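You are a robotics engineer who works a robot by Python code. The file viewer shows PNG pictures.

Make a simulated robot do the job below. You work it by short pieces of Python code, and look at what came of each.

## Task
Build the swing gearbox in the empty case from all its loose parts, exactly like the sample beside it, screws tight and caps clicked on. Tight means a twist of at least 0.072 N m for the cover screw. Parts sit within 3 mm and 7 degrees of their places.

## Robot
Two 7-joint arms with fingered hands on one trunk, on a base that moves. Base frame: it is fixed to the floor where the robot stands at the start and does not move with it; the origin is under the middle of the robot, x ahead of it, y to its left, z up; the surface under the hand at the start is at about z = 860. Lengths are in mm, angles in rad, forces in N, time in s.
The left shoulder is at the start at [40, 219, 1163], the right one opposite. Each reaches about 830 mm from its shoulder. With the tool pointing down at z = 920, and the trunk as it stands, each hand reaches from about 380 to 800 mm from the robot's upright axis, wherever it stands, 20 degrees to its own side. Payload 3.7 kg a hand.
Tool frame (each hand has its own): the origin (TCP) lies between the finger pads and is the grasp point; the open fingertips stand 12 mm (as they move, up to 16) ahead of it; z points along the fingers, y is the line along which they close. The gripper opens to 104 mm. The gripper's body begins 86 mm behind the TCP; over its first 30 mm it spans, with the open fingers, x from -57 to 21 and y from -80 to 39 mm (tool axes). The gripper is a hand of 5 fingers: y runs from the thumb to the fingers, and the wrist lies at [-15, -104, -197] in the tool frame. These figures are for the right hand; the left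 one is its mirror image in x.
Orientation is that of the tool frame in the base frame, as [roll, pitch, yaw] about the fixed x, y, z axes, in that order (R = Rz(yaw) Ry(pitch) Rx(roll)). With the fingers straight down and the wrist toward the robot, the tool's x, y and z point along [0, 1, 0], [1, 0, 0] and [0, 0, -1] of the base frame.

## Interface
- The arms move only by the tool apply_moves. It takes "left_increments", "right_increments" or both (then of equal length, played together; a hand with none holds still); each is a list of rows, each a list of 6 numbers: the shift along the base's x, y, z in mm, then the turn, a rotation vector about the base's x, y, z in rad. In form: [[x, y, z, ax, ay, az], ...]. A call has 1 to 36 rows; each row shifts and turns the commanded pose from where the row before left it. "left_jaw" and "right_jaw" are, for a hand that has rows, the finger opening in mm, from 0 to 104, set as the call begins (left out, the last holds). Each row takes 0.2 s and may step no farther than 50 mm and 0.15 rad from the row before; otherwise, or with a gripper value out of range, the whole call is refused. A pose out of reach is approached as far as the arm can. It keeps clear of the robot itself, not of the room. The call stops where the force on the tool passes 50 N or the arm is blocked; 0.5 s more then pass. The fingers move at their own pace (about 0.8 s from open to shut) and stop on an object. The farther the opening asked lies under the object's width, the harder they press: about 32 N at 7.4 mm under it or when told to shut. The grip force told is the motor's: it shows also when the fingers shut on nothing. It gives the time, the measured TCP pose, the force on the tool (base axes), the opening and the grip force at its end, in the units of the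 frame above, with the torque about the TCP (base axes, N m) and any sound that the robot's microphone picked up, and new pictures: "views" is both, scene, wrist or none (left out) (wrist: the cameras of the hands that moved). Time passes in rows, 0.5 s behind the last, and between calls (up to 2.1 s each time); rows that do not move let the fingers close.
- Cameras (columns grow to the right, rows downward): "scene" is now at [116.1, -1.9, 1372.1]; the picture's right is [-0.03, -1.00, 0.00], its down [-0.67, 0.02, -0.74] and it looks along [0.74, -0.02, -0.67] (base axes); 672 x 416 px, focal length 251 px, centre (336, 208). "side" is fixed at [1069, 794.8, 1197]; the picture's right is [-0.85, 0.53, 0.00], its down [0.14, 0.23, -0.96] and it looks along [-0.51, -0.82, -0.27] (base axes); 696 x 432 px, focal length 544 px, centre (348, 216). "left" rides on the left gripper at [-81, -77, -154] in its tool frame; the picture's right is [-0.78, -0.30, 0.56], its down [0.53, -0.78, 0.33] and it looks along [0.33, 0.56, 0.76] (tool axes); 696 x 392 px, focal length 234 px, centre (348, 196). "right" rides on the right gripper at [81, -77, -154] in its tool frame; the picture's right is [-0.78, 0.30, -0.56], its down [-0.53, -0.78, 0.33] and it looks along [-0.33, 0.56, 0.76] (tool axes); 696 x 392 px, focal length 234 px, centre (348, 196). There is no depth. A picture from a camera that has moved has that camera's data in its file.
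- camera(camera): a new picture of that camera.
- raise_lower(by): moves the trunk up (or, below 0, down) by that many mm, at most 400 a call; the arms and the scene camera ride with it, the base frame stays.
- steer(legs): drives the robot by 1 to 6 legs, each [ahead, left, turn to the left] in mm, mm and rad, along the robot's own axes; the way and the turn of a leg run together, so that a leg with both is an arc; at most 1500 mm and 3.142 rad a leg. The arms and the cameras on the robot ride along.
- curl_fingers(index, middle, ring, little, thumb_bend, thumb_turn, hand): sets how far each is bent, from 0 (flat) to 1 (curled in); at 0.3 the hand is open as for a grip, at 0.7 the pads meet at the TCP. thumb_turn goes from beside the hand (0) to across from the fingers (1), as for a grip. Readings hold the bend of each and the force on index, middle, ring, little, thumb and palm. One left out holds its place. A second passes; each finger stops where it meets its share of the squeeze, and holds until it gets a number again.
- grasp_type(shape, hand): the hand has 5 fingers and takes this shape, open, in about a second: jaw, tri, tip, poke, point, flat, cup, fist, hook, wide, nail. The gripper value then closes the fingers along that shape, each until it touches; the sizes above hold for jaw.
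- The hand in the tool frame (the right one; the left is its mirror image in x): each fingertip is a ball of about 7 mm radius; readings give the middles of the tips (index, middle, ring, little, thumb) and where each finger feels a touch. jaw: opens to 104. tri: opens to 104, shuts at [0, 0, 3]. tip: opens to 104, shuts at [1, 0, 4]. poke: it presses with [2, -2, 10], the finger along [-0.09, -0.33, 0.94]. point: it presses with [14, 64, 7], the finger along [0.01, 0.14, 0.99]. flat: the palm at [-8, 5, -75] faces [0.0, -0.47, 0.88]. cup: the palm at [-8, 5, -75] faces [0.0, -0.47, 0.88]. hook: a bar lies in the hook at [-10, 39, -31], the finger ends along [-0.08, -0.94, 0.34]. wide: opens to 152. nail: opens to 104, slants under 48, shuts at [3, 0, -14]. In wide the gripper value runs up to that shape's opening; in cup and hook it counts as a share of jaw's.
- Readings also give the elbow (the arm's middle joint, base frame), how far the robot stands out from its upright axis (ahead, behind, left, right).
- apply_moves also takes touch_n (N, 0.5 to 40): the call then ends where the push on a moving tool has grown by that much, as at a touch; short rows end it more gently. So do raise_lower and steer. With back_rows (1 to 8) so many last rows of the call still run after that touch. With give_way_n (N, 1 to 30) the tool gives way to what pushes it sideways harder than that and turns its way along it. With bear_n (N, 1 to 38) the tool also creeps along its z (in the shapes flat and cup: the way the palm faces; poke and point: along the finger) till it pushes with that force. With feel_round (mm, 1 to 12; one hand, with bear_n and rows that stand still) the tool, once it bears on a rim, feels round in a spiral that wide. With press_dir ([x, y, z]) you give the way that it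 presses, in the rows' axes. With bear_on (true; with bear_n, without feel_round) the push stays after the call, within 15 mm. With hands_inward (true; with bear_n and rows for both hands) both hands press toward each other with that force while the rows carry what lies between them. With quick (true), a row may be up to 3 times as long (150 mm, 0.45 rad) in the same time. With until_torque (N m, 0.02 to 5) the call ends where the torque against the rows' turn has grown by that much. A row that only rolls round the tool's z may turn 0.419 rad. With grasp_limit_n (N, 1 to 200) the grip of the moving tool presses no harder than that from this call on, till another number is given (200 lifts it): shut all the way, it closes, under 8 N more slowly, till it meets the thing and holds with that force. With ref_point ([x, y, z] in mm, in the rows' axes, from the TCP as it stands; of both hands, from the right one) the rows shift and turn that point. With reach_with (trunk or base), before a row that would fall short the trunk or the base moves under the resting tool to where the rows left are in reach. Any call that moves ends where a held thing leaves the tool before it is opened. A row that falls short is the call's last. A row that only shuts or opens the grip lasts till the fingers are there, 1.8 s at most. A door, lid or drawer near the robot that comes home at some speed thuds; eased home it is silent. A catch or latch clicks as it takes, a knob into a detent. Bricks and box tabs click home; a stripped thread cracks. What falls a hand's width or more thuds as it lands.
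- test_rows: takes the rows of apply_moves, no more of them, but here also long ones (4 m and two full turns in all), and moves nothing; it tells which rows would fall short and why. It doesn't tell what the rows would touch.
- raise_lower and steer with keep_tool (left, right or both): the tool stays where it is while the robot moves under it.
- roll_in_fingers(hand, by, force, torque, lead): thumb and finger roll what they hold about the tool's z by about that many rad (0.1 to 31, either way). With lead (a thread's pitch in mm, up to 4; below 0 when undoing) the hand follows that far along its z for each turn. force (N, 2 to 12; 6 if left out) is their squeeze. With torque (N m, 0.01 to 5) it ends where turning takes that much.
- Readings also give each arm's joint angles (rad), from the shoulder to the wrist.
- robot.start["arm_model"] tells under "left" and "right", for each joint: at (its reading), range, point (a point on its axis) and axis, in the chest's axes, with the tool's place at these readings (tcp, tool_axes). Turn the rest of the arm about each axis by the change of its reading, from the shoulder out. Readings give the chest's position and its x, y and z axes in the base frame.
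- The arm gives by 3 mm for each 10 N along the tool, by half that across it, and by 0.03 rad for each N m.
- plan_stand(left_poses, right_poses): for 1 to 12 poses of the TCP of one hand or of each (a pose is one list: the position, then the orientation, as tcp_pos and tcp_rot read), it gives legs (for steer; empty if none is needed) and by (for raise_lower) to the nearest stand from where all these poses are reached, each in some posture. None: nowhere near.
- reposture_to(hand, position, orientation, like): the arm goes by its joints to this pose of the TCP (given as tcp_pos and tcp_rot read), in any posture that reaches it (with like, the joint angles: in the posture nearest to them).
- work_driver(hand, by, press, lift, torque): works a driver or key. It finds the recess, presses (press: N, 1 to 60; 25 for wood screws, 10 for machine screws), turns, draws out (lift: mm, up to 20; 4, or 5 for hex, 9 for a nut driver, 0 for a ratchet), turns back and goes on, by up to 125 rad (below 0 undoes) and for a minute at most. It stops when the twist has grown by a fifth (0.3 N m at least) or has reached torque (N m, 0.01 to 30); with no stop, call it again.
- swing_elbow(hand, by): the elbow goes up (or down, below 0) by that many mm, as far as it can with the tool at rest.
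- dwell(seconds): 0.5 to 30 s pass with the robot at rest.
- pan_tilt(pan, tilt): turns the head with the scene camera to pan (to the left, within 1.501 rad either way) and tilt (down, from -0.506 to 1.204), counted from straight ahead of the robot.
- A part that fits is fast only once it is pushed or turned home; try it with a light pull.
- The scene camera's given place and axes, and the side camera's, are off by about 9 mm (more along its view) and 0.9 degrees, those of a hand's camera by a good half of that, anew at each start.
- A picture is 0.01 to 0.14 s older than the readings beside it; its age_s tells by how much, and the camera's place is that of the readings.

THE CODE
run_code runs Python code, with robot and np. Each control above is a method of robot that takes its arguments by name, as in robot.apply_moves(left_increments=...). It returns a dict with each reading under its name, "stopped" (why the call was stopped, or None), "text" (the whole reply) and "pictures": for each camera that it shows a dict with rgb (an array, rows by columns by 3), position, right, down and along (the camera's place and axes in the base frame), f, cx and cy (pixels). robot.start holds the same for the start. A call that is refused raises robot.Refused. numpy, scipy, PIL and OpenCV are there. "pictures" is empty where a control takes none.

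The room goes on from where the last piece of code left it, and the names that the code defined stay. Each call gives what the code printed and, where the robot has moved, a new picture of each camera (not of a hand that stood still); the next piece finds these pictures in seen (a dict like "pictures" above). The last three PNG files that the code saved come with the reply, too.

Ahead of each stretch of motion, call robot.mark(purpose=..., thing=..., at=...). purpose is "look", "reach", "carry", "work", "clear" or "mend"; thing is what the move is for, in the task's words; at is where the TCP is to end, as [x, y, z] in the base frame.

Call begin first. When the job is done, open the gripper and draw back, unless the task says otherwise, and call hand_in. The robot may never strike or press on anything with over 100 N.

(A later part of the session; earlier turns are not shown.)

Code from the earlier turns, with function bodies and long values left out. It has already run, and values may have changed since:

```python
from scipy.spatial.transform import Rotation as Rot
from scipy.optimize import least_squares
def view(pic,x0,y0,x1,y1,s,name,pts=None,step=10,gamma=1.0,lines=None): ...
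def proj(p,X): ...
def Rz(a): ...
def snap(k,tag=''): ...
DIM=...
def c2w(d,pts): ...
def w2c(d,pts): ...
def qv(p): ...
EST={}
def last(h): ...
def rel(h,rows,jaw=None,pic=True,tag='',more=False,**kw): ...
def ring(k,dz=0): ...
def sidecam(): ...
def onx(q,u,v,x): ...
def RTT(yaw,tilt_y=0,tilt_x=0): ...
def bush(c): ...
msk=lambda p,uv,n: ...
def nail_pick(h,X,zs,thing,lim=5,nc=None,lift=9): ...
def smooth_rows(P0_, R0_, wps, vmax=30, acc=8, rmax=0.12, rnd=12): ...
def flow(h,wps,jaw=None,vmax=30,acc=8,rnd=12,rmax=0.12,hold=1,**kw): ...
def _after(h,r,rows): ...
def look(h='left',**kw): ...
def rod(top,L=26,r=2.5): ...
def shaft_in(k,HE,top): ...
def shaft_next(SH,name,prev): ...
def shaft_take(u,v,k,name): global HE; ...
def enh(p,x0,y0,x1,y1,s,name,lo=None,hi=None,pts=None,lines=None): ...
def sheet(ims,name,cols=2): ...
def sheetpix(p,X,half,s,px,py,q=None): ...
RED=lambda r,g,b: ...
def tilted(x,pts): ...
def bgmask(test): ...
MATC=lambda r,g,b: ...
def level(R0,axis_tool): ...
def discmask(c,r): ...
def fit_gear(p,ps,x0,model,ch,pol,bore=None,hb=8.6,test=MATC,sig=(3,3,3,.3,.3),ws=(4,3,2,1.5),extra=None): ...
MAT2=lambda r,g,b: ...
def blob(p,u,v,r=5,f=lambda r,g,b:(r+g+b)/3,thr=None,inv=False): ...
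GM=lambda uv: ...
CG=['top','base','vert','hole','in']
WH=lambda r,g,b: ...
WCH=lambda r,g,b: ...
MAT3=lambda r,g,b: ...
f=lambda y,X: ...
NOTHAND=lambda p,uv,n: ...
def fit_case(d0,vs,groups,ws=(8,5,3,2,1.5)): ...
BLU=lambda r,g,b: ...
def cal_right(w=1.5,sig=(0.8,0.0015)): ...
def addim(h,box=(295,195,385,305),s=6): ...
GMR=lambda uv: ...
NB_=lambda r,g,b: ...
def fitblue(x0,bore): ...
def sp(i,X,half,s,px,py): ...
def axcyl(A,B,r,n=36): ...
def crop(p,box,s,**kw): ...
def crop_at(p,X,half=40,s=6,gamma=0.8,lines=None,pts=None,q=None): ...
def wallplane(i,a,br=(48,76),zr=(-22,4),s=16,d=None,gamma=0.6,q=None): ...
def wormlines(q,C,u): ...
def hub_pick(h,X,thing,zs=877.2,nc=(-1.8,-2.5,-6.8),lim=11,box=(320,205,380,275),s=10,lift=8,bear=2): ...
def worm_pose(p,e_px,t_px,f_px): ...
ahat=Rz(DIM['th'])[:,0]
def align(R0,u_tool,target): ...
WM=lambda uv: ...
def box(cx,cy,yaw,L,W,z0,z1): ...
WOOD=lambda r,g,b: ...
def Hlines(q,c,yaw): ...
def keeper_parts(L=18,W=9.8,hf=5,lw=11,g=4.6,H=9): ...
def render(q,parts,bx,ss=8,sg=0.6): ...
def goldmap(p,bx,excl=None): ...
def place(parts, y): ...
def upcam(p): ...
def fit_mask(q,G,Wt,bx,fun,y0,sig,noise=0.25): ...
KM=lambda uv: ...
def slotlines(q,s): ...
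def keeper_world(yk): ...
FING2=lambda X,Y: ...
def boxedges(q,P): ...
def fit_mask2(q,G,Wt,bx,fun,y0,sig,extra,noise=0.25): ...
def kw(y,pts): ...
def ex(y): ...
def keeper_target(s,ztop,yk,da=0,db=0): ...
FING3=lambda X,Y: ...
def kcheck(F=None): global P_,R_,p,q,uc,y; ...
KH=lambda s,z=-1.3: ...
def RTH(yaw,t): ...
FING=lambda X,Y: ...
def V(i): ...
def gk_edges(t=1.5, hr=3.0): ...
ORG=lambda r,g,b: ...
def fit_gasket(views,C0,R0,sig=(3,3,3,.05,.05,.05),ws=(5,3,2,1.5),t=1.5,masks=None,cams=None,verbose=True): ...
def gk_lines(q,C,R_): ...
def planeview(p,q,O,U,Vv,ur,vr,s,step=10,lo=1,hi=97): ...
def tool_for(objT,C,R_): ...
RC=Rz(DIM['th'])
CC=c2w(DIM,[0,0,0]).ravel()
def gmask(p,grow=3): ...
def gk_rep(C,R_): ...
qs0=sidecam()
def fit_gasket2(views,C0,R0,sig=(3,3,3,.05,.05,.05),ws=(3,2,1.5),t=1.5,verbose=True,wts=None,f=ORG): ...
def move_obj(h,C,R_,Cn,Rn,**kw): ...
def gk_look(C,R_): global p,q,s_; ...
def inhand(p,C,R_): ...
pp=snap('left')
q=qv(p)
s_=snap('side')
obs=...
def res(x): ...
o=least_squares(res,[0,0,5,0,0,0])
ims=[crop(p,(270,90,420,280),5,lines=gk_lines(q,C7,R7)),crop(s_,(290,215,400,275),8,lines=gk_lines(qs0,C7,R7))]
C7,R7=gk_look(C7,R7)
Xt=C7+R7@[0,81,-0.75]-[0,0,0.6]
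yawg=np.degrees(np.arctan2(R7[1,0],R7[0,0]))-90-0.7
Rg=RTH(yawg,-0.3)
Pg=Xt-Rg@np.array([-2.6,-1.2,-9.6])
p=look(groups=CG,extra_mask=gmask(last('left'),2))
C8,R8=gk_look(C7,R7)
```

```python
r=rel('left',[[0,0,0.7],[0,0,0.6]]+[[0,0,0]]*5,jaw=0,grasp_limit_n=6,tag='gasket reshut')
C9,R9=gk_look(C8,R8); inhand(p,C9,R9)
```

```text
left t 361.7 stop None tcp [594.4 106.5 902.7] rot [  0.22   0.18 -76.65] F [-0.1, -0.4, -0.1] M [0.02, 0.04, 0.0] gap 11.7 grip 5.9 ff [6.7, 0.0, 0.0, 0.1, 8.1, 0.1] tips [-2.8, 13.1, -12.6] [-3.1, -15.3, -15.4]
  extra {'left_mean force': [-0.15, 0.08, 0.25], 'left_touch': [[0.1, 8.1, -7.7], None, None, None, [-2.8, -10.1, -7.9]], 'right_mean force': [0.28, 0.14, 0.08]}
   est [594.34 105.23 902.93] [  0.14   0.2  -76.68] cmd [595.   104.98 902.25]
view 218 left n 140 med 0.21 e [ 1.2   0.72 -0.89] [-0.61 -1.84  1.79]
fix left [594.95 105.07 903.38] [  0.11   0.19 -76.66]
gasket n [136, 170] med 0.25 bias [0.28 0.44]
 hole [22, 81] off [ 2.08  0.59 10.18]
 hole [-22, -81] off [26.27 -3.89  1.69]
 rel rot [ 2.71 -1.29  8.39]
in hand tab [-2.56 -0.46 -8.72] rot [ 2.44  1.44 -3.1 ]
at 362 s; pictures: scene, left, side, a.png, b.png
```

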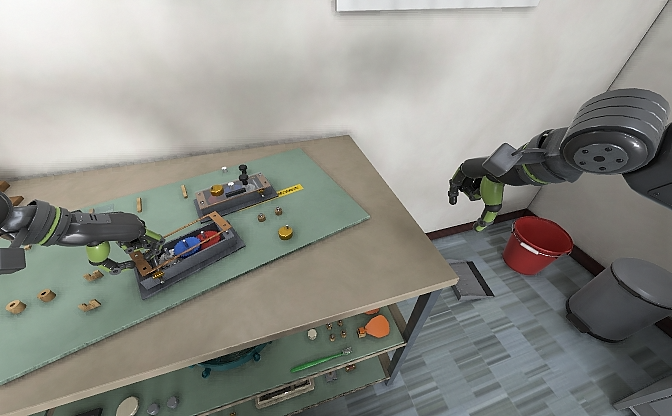

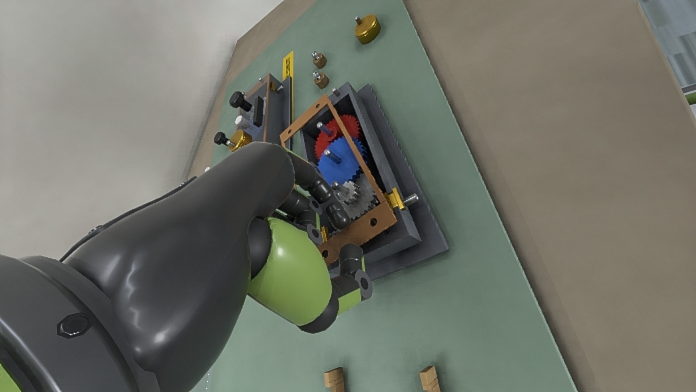

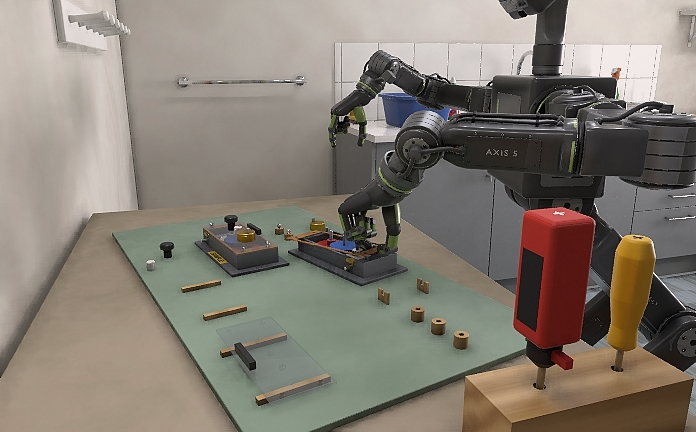

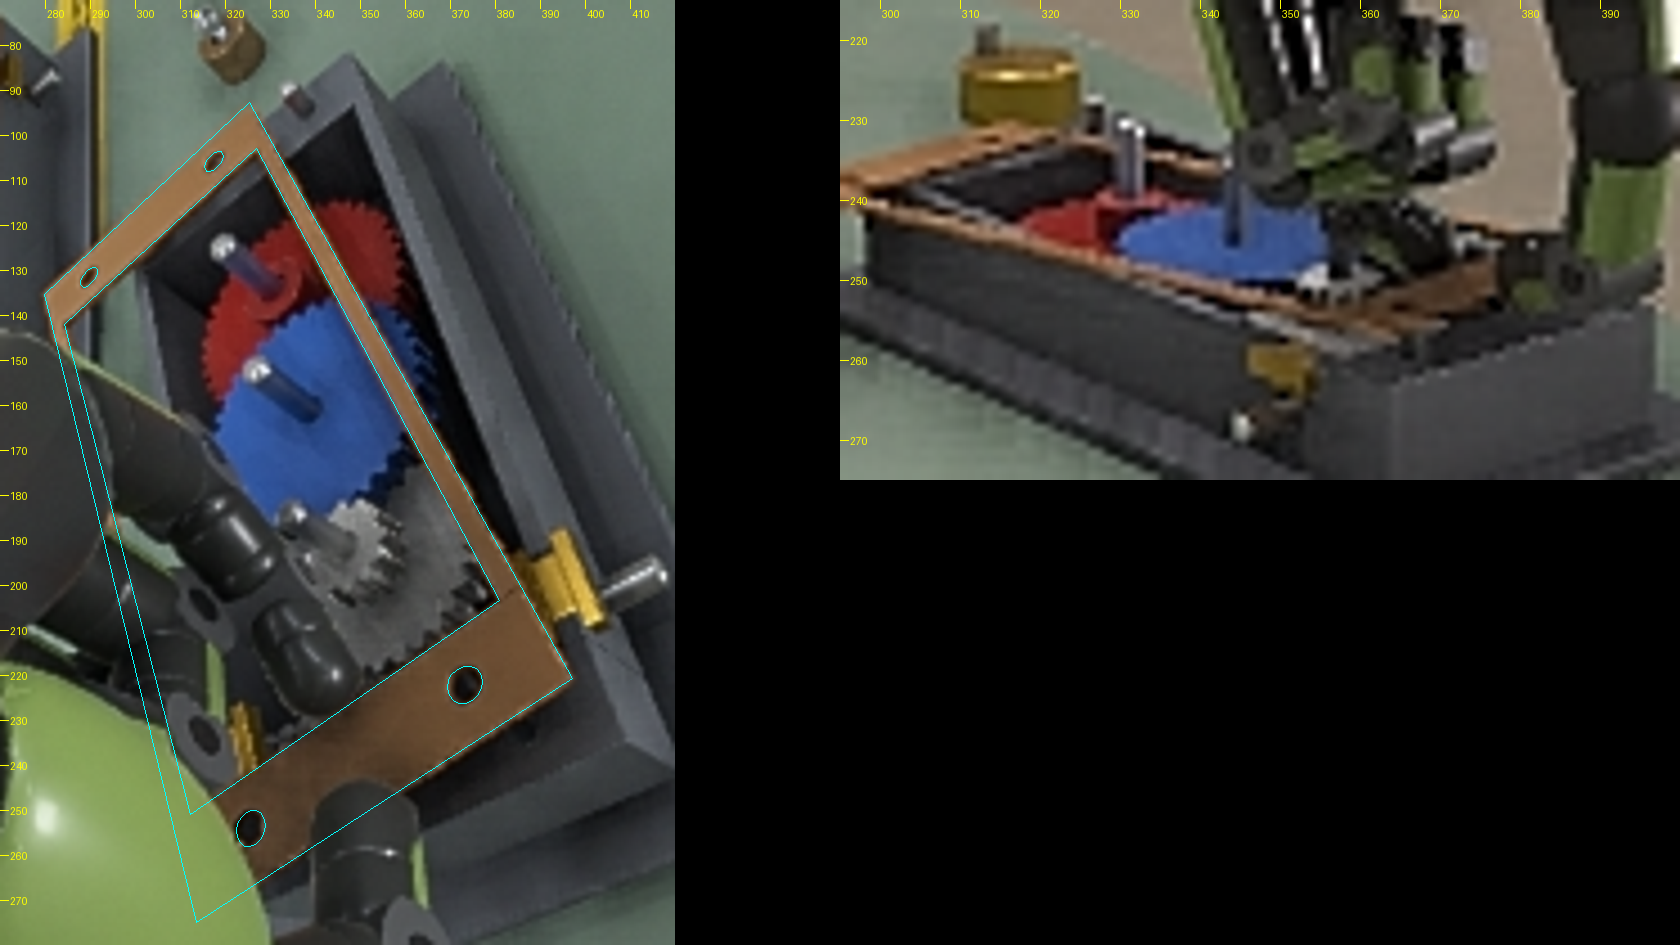

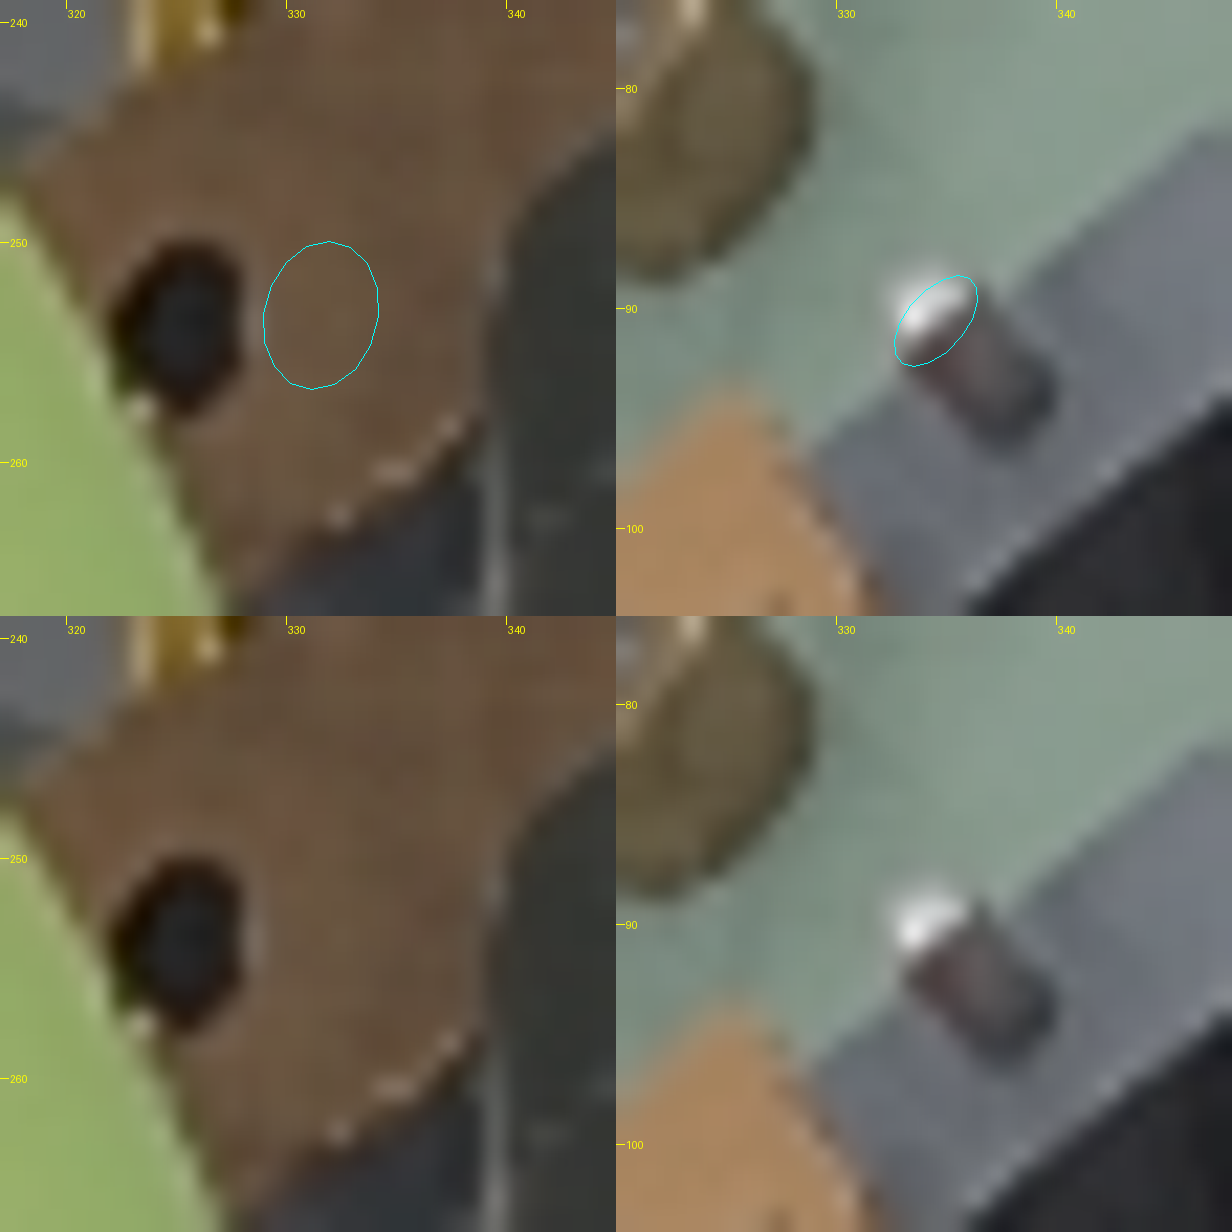

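```python
def gk_pose(near,far,yaw=0,da=0,db=0):
    R_=RC@Rz(np.radians(yaw))@Rot.from_rotvec([np.arcsin((near-far)/162),0,0]).as_matrix()
    return c2w(DIM,[22+da,81+db,near]).ravel()-R_@[22,81,-1.5],R_
w1=move_obj('left',C9,R9,*gk_pose(13,17,8,1.8,0.5)); w2=move_obj('left',C9,R9,*gk_pose(13,17,2)); w3=move_obj('left',C9,R9,*gk_pose(12,13))
robot.mark(purpose='carry',thing='gasket',at=w3[0].round().tolist())
r=flow('left',[w1,w2,w3],vmax=6,acc=2,rmax=0.035,rnd=2,tag='gasket aligned')
C10,R10=gk_look(*gk_pose(12,13)); inhand(p,C10,R10)
```

```text
d [-0.35 -0.55  3.39] [-4.27  0.3  -0.41]
d [-2.64  0.68  3.39] [-4.25  0.52 -6.41]
d [-2.8   1.49  2.37] [-3.2   0.82 -8.39]
rows 10
left t 363.9 stop None tcp [592.2 107.5 903.8] rot [ -3.17  -1.5  -84.9 ] F [0.3, 0.2, -0.4] M [-0.02, 0.01, 0.05] gap 11.7 grip 6.3 ff [6.3, 0.0, 0.0, 0.0, 9.4, 0.1] tips [-2.8, 13.1, -12.6] [-3.1, -15.3, -15.4]
  extra {'left_touch': [[-5.8, 8.6, -6.8], None, None, None, [-2.5, -10.4, -9.2]]}
   est [592.02 106.79 904.55] [ -3.19  -1.42 -84.92] cmd [592.14 106.55 905.75]
view 220 left n 122 med 0.21 e [0.57 0.19 0.6 ] [-1.69 -1.24  0.77]
fix left [592.47 106.4  904.53] [ -3.24  -1.64 -84.73]
gasket n [103, 167] med 0.23 bias [0.41 0.4 ]
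 hole [22, 81] off [ 0.32  2.59 10.38]
 hole [-22, -81] off [17.46 -0.91  2.14]
 rel rot [3.26 1.74 6.04]
in hand tab [-2.36 -0.79 -8.95] rot [ 6.21 -0.41 -8.92]
at 364 s; pictures: scene, left, side, a.png, b.png
```

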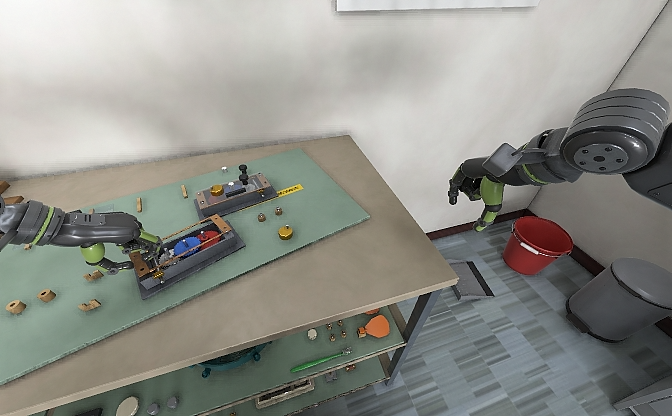

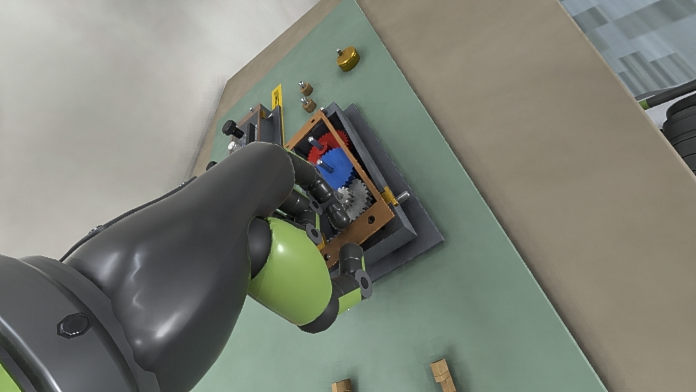

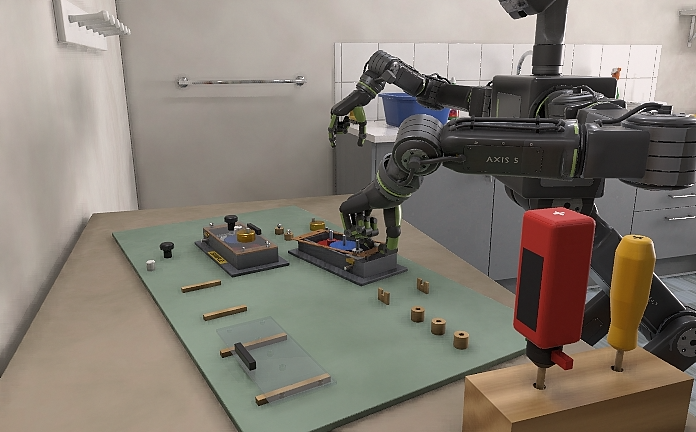

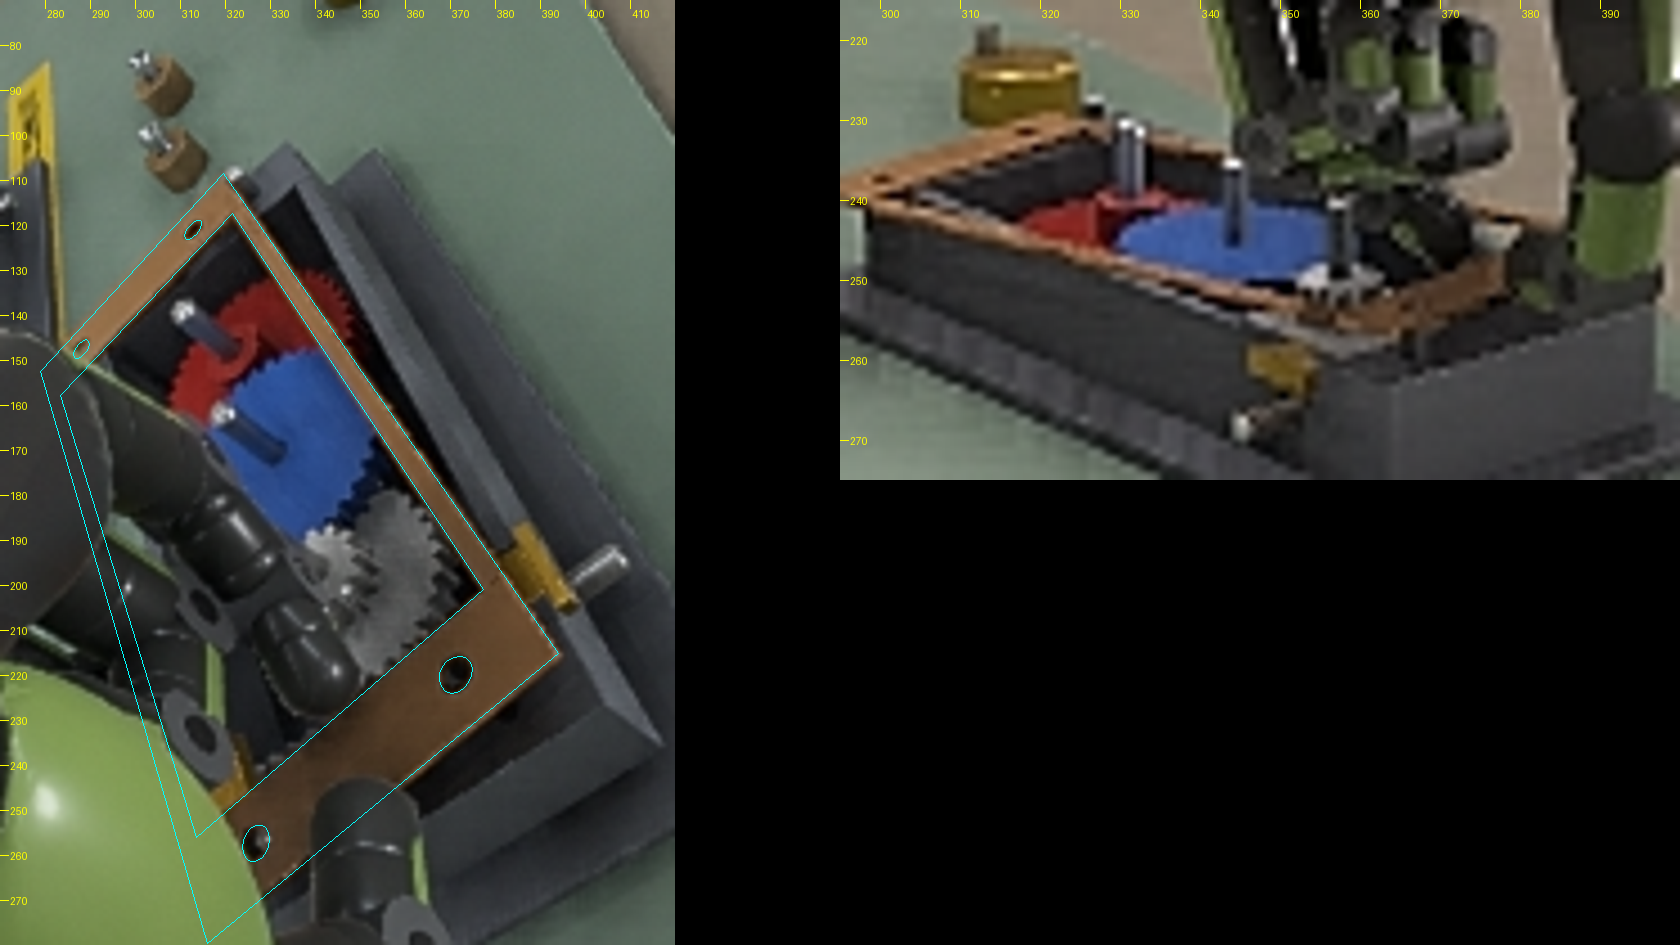

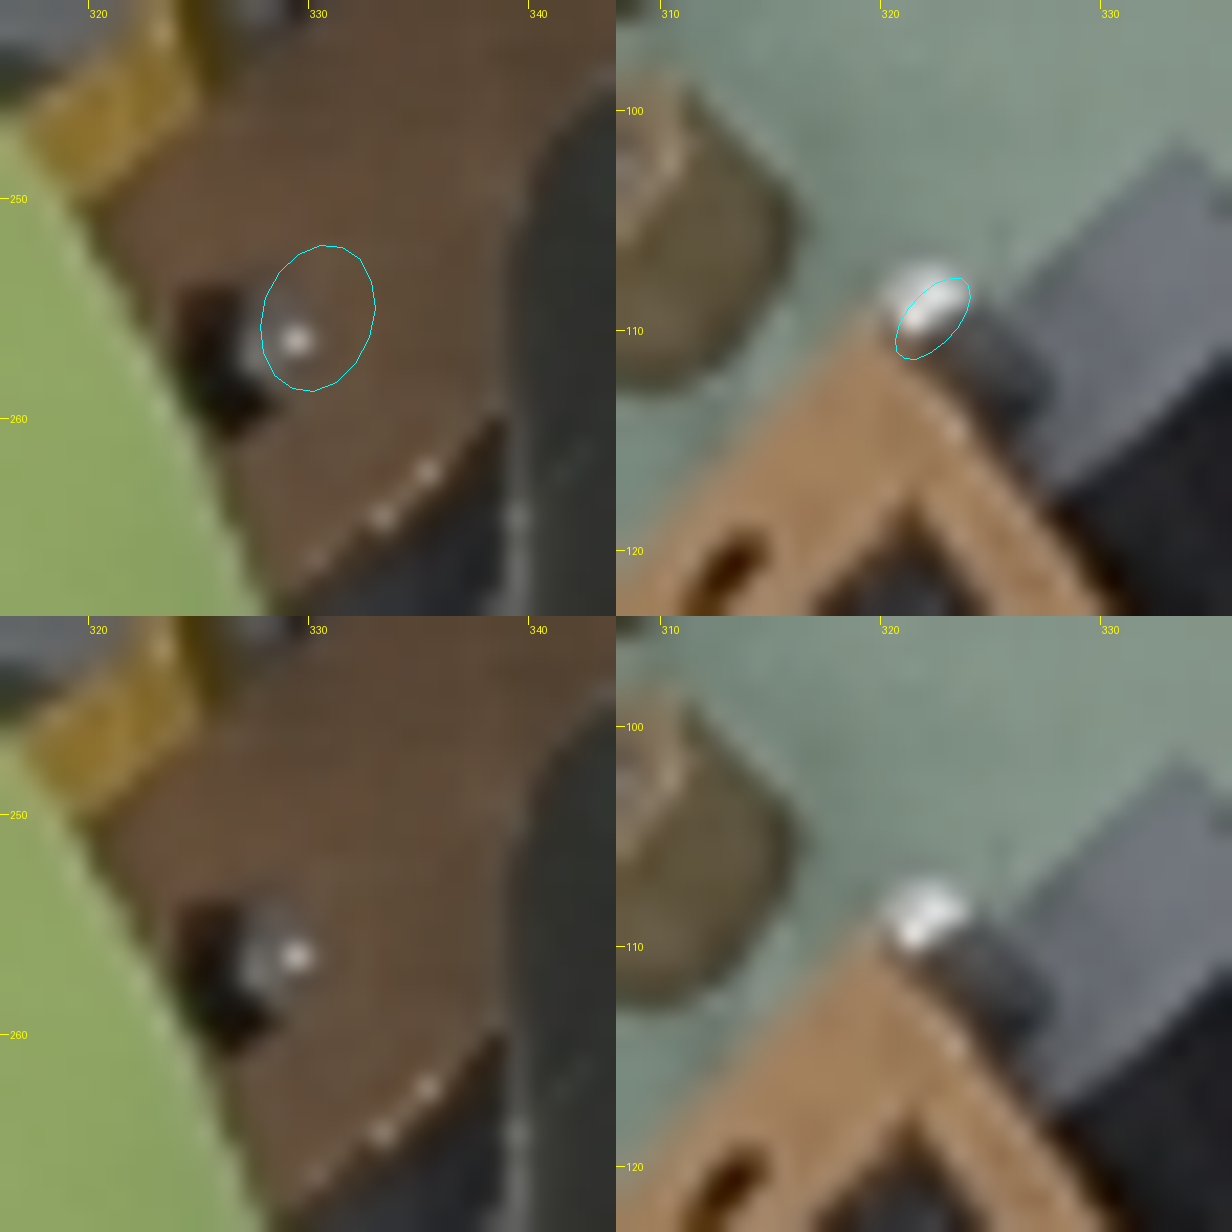

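```python
def turn_about(h,X,rvec,shift=(0,0,0),base=None):
    P_,R_=base or EST[h]; D=Rot.from_rotvec(rvec).as_matrix(); return X+D@(P_-X)+np.array(shift),D@R_
Xt=C10+R10@[0,81,0]
w1=turn_about('left',Xt,[0,0,np.radians(6)],[0,0,0.5]); 
w2=turn_about('left',Xt+[0,0,.5],-np.radians(6.5)*ahat,[0,0,1.5],base=w1)
robot.mark(purpose='mend',thing='gasket',at=w2[0].round().tolist())
r=flow('left',[w1,w2],vmax=6,acc=2.5,rmax=0.045,rnd=4,tag='gasket pitched')
C11,R11=gk_look(*gk_pose(12.5,14,6.5,0.3,2.6)); inhand(p,C11,R11)
```

```text
rows 8
left t 365.5 stop None tcp [592.  105.3 906.5] rot [ -7.51  -6.57 -78.76] F [-0.1, -0.3, -0.1] M [-0.03, 0.0, -0.02] gap 11.8 grip 6.2 ff [6.4, 0.1, 0.0, 0.0, 10.6, 0.0] tips [-2.8, 13.1, -12.6] [-3.1, -15.3, -15.4]
  extra {'left_touch': [[0.6, 8.5, -7.8], None, None, None, [-2.8, -9.9, -9.3]]}
   est [591.93 105.26 906.53] [ -7.64  -6.72 -78.71] cmd [592.71 105.65 906.72]
view 222 left n 159 med 0.23 e [ 1.54  0.35 -0.04] [-1.37 -2.56  0.78]
fix left [592.77 104.91 906.6 ] [ -7.41  -6.73 -78.74]
gasket n [94, 176] med 0.21 bias [0.29 0.42]
 hole [22, 81] off [ 0.49  2.81 11.25]
 hole [-22, -81] off [28.23 -1.57 26.52]
 rel rot [-4.92  2.14  9.55]
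in hand tab [-1.92 -0.83 -8.31] rot [ 4.2  -0.41 -6.62]
at 366 s; pictures: scene, left, side, a.png, b.png
```

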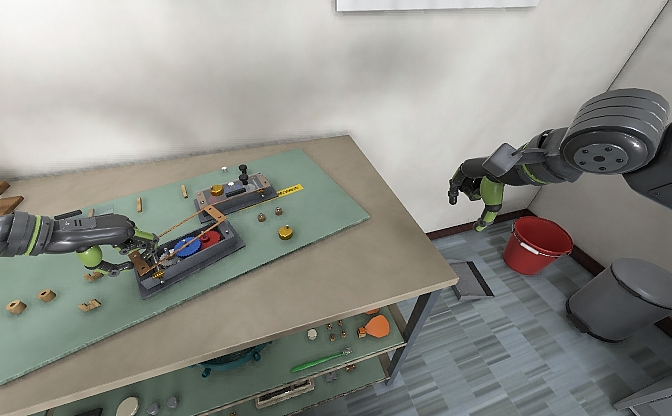

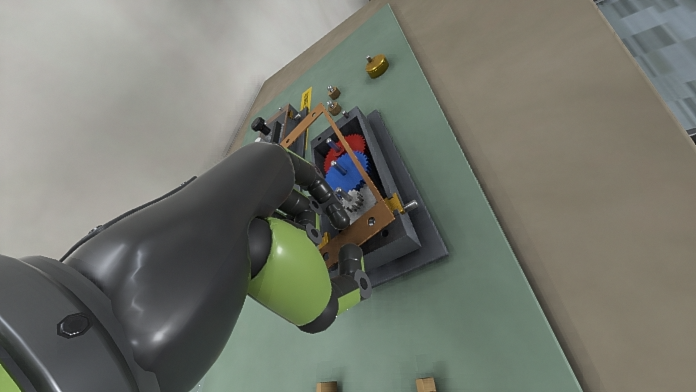

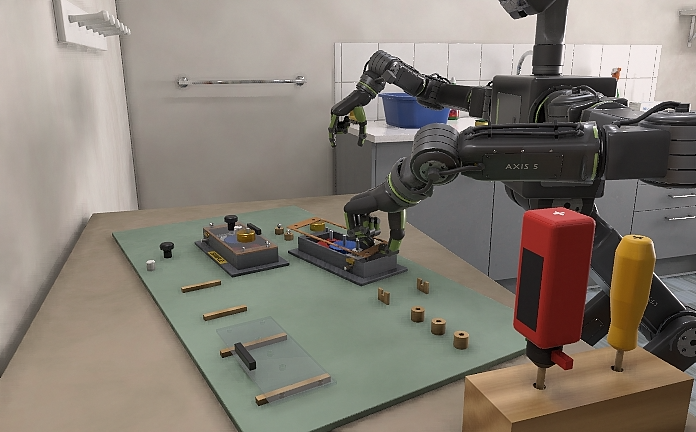

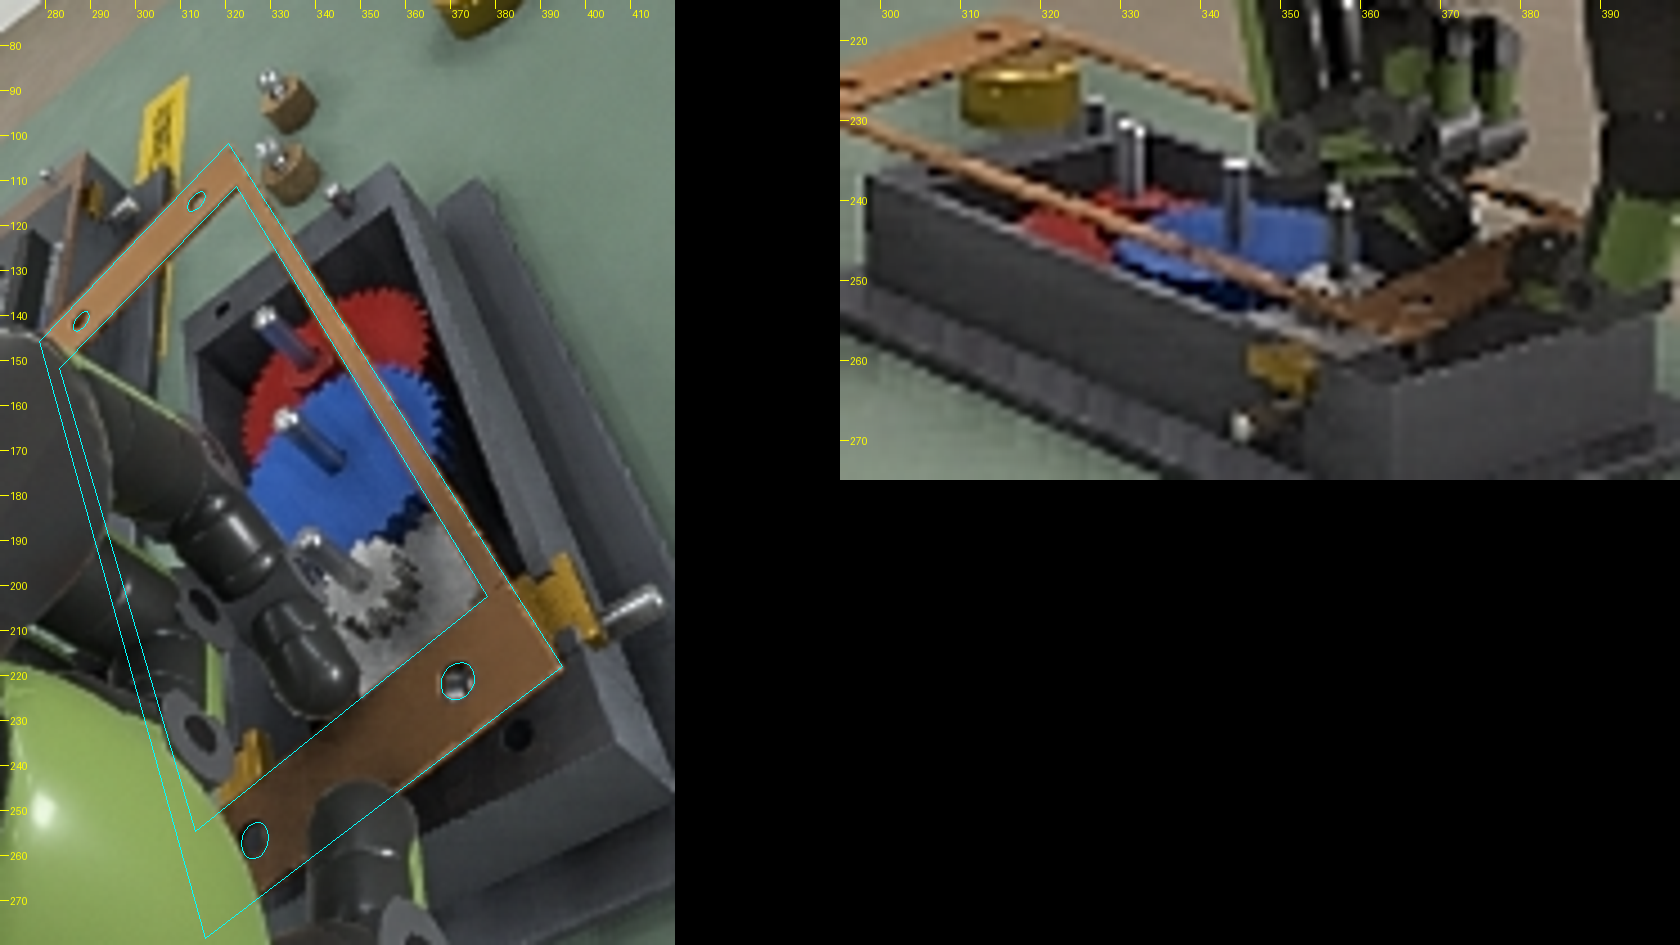

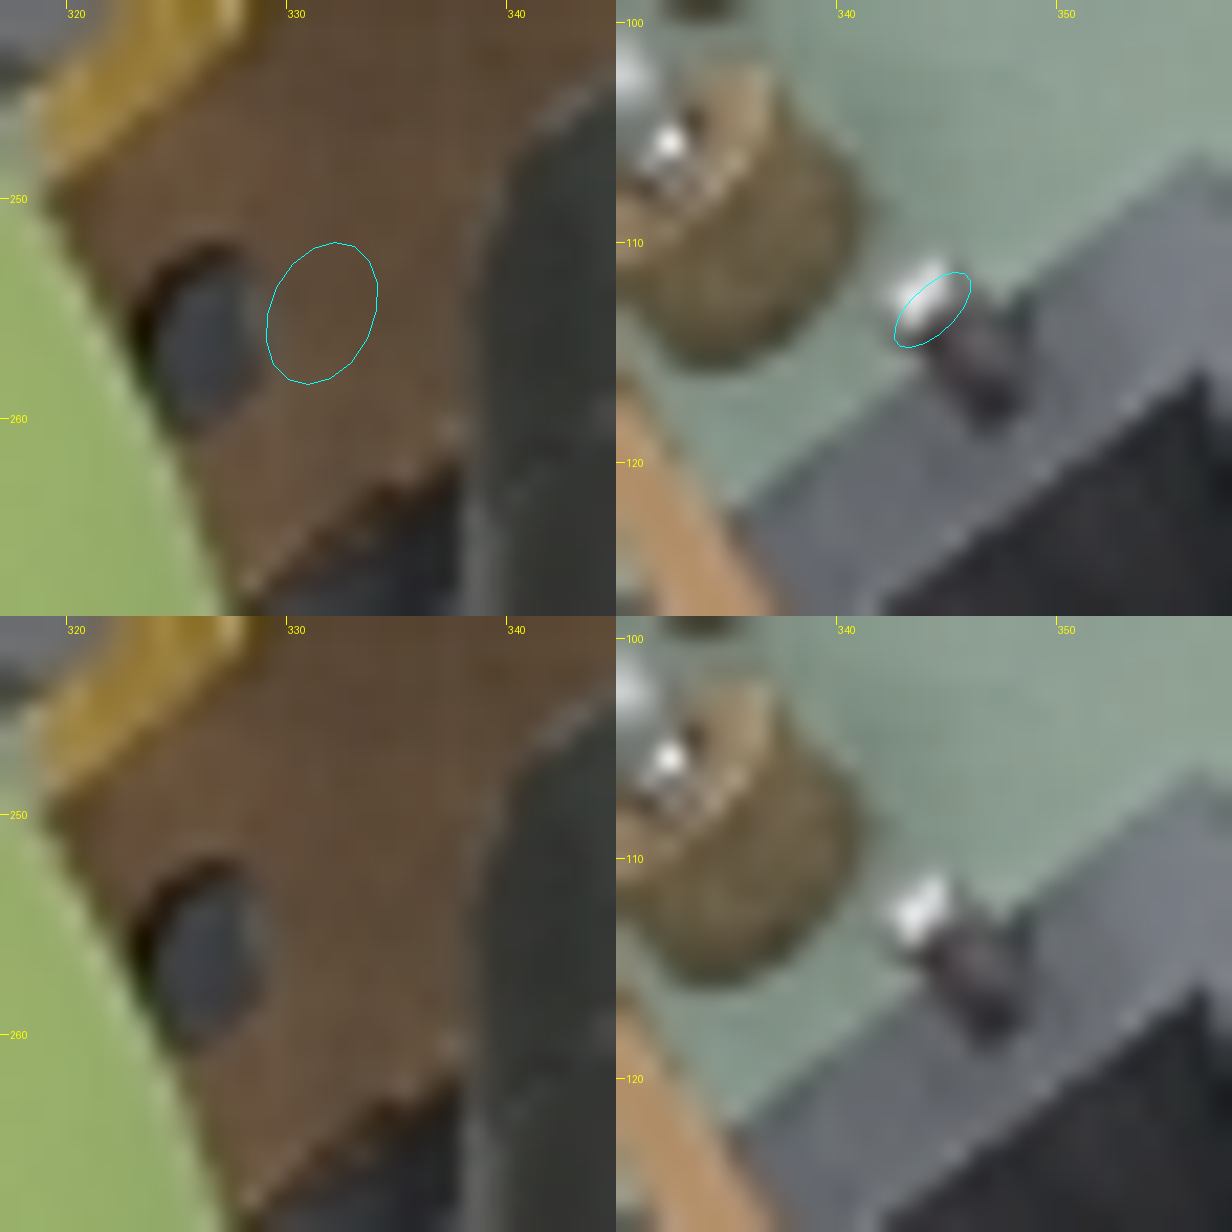

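```python
w1=move_obj('left',C11,R11,*gk_pose(11.6,23,1.5)); w2=move_obj('left',C11,R11,*gk_pose(11.3,16))
robot.mark(purpose='carry',thing='gasket',at=w2[0].round().tolist())
r=flow('left',[w1,w2],vmax=6,acc=2,rmax=0.04,rnd=4,tag='gasket aligned')
C12,R12=gk_look(*gk_pose(11.3,16)); inhand(p,C12,R12)
```

```text
d [-0.8  -0.05 -0.57] [ 1.26 -2.31 -7.97]
d [-0.97  0.74 -0.96] [ 3.55 -1.8  -9.52]
rows 8
left t 367.5 stop None tcp [590.9 107.3 905.5] rot [ -4.17  -5.19 -88.45] F [0.2, 0.3, 0.8] M [0.01, 0.01, -0.01] gap 11.8 grip 5.9 ff [6.4, 0.0, 0.1, 0.0, 11.2, 0.1] tips [-2.8, 13.1, -12.6] [-2.2, -14.9, -15.0]
  extra {'left_touch': [[1.1, 8.0, -8.0], None, None, None, [-2.2, -10.3, -8.7]]}
   est [591.01 106.33 905.9 ] [ -4.05  -5.2  -88.46] cmd [591.8  105.65 905.64]
view 224 left n 90 med 0.2 e [ 1.16 -0.24  0.  ] [-0.68  0.05  1.19]
fix left [591.31 106.03 906.7 ] [ -4.24  -5.14 -88.36]
gasket n [130, 160] med 0.19 bias [0.32 0.43]
 hole [22, 81] off [-0.06 -0.03 11.84]
 hole [-22, -81] off [-0.16  0.11 18.01]
 rel rot [-2.09  0.34 -0.04]
in hand tab [-1.55 -0.45 -7.88] rot [ 3.92 -0.38 -6.46]
at 367 s; pictures: scene, left, side, a.png, b.png
```

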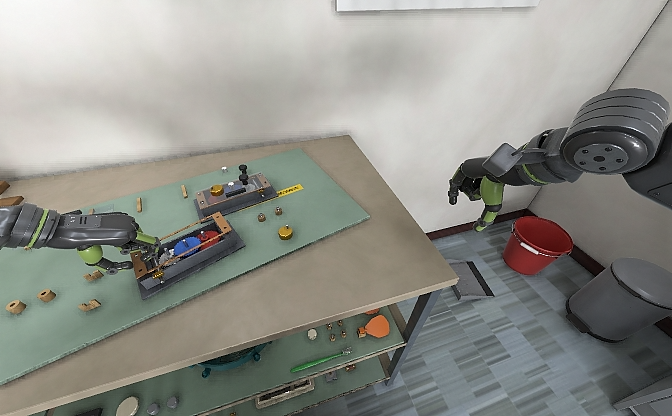

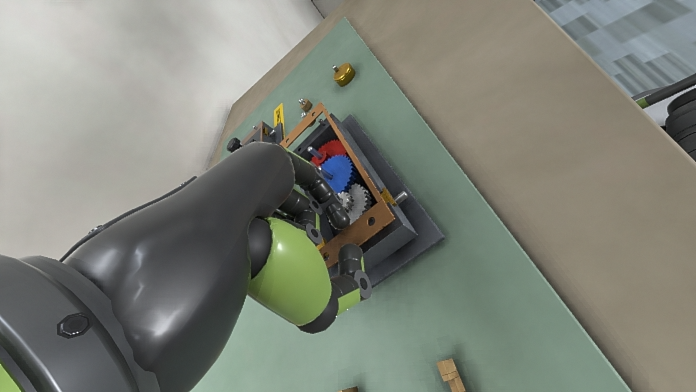

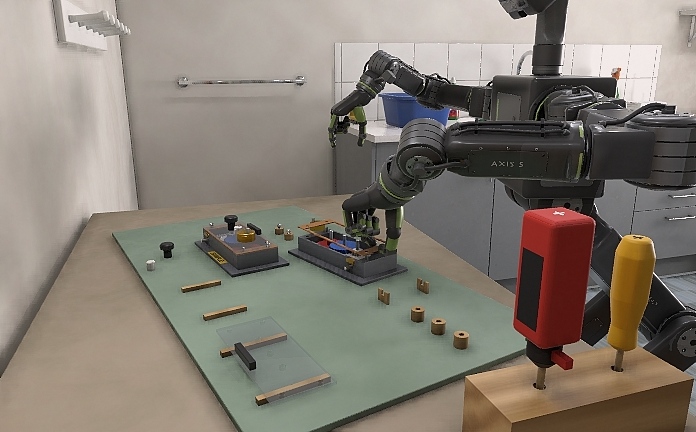

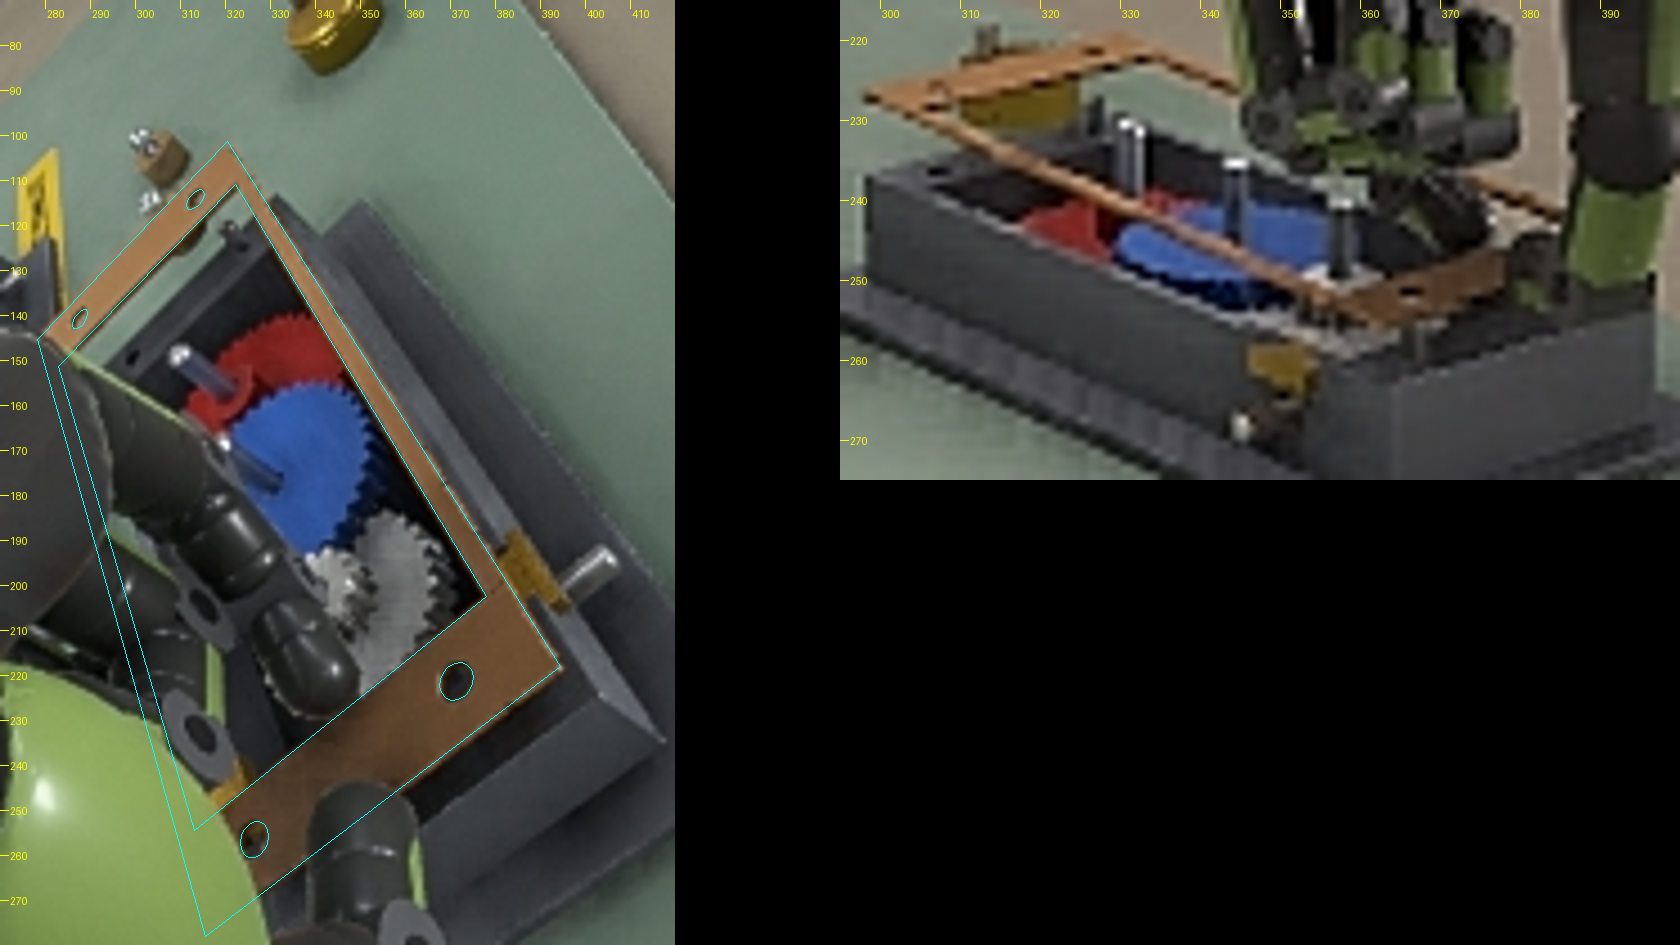

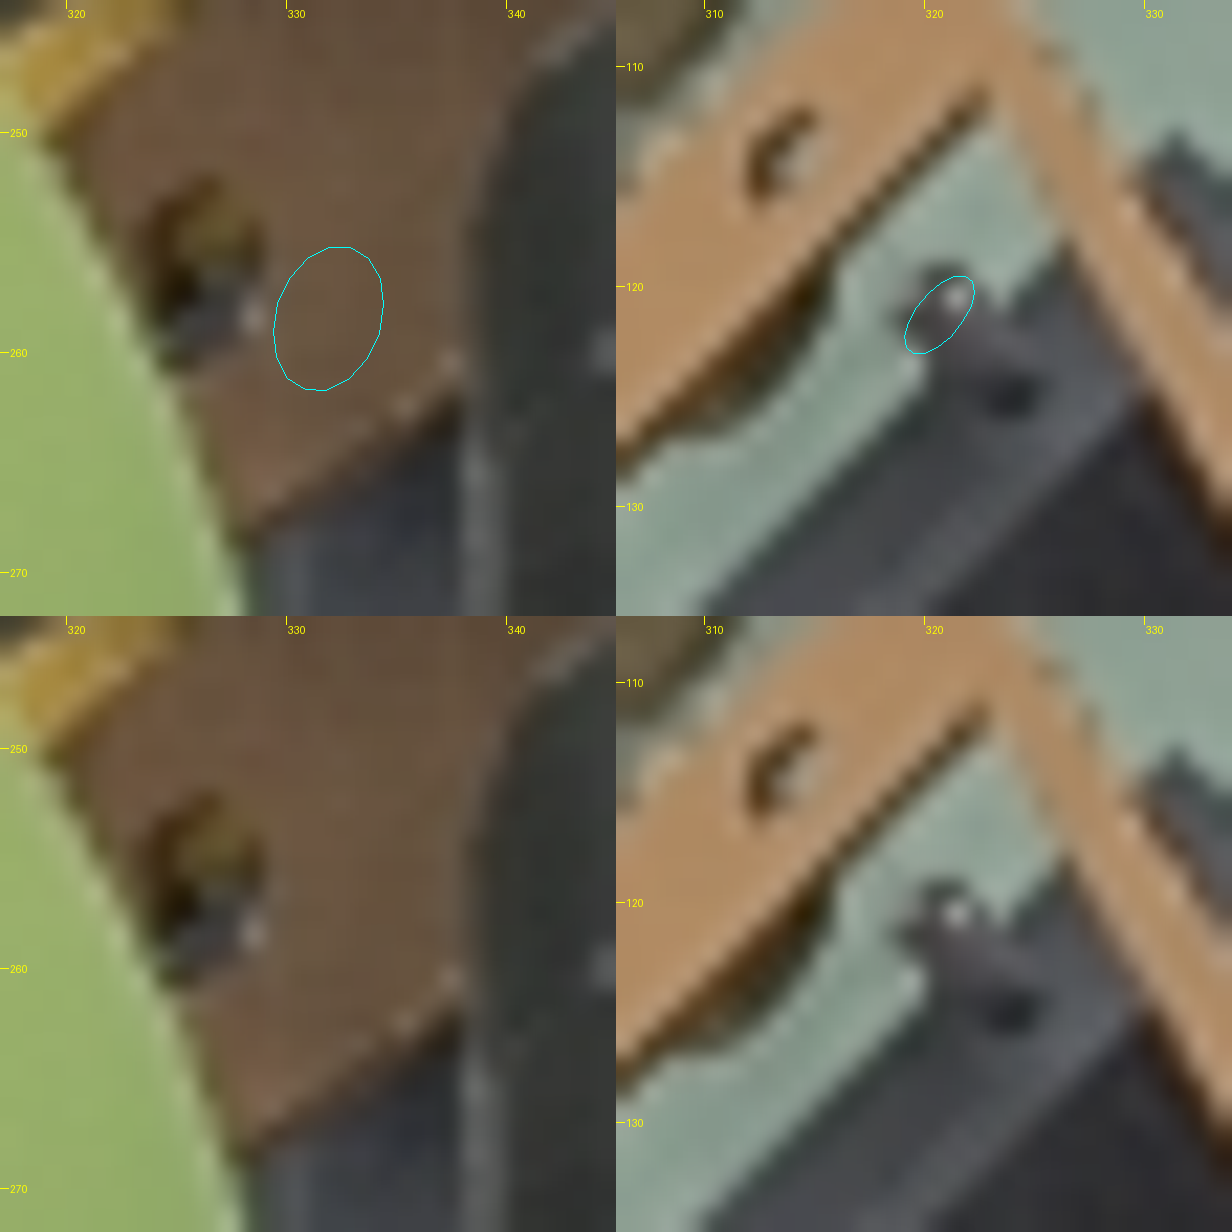

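```python
robot.mark(purpose='carry',thing='gasket',at=(EST['left'][0]+[0,0,-7]).round().tolist())
r=rel('left',[[-0.1,0.1,-1.5],[-0.1,0.1,-2],[0,0,-2],[0,0,-1.2],[0,0,0]],tag='gasket near pin')
C13,R13=gk_look(*gk_pose(5.3,11.3)); inhand(p,C13,R13)
```

```text
left t 368.6 stop None tcp [590.6 108.3 899.3] rot [ -4.27  -5.1  -88.45] F [-0.2, 0.5, -0.4] M [0.0, 0.01, 0.01] gap 11.9 grip 6.4 ff [6.3, 0.0, 0.0, 0.0, 10.6, 0.0] tips [-2.8, 13.1, -12.6] [-2.2, -14.9, -15.0]
  extra {'left_touch': [[1.3, 8.2, -8.2], None, None, None, [-1.6, -10.4, -9.4]]}
   est [590.85 107.45 899.93] [ -4.23  -5.1  -88.41] cmd [591.11 106.23 900.  ]
view 226 left n 64 med 0.31 e [ 0.43 -0.61  0.18] [-0.51 -0.22 -2.05]
fix left [591.05 107.39 900.71] [ -4.2   -5.06 -88.57]
gasket n [128, 163] med 0.22 bias [0.32 0.4 ]
 hole [22, 81] off [0.07 0.49 5.22]
 hole [-22, -81] off [-2.71  1.42 12.24]
 rel rot [-2.31  0.64 -1.  ]
in hand tab [-1.29 -0.06 -7.29] rot [ 3.59 -0.69 -5.72]
at 369 s; pictures: scene, left, side, a.png, b.png
```

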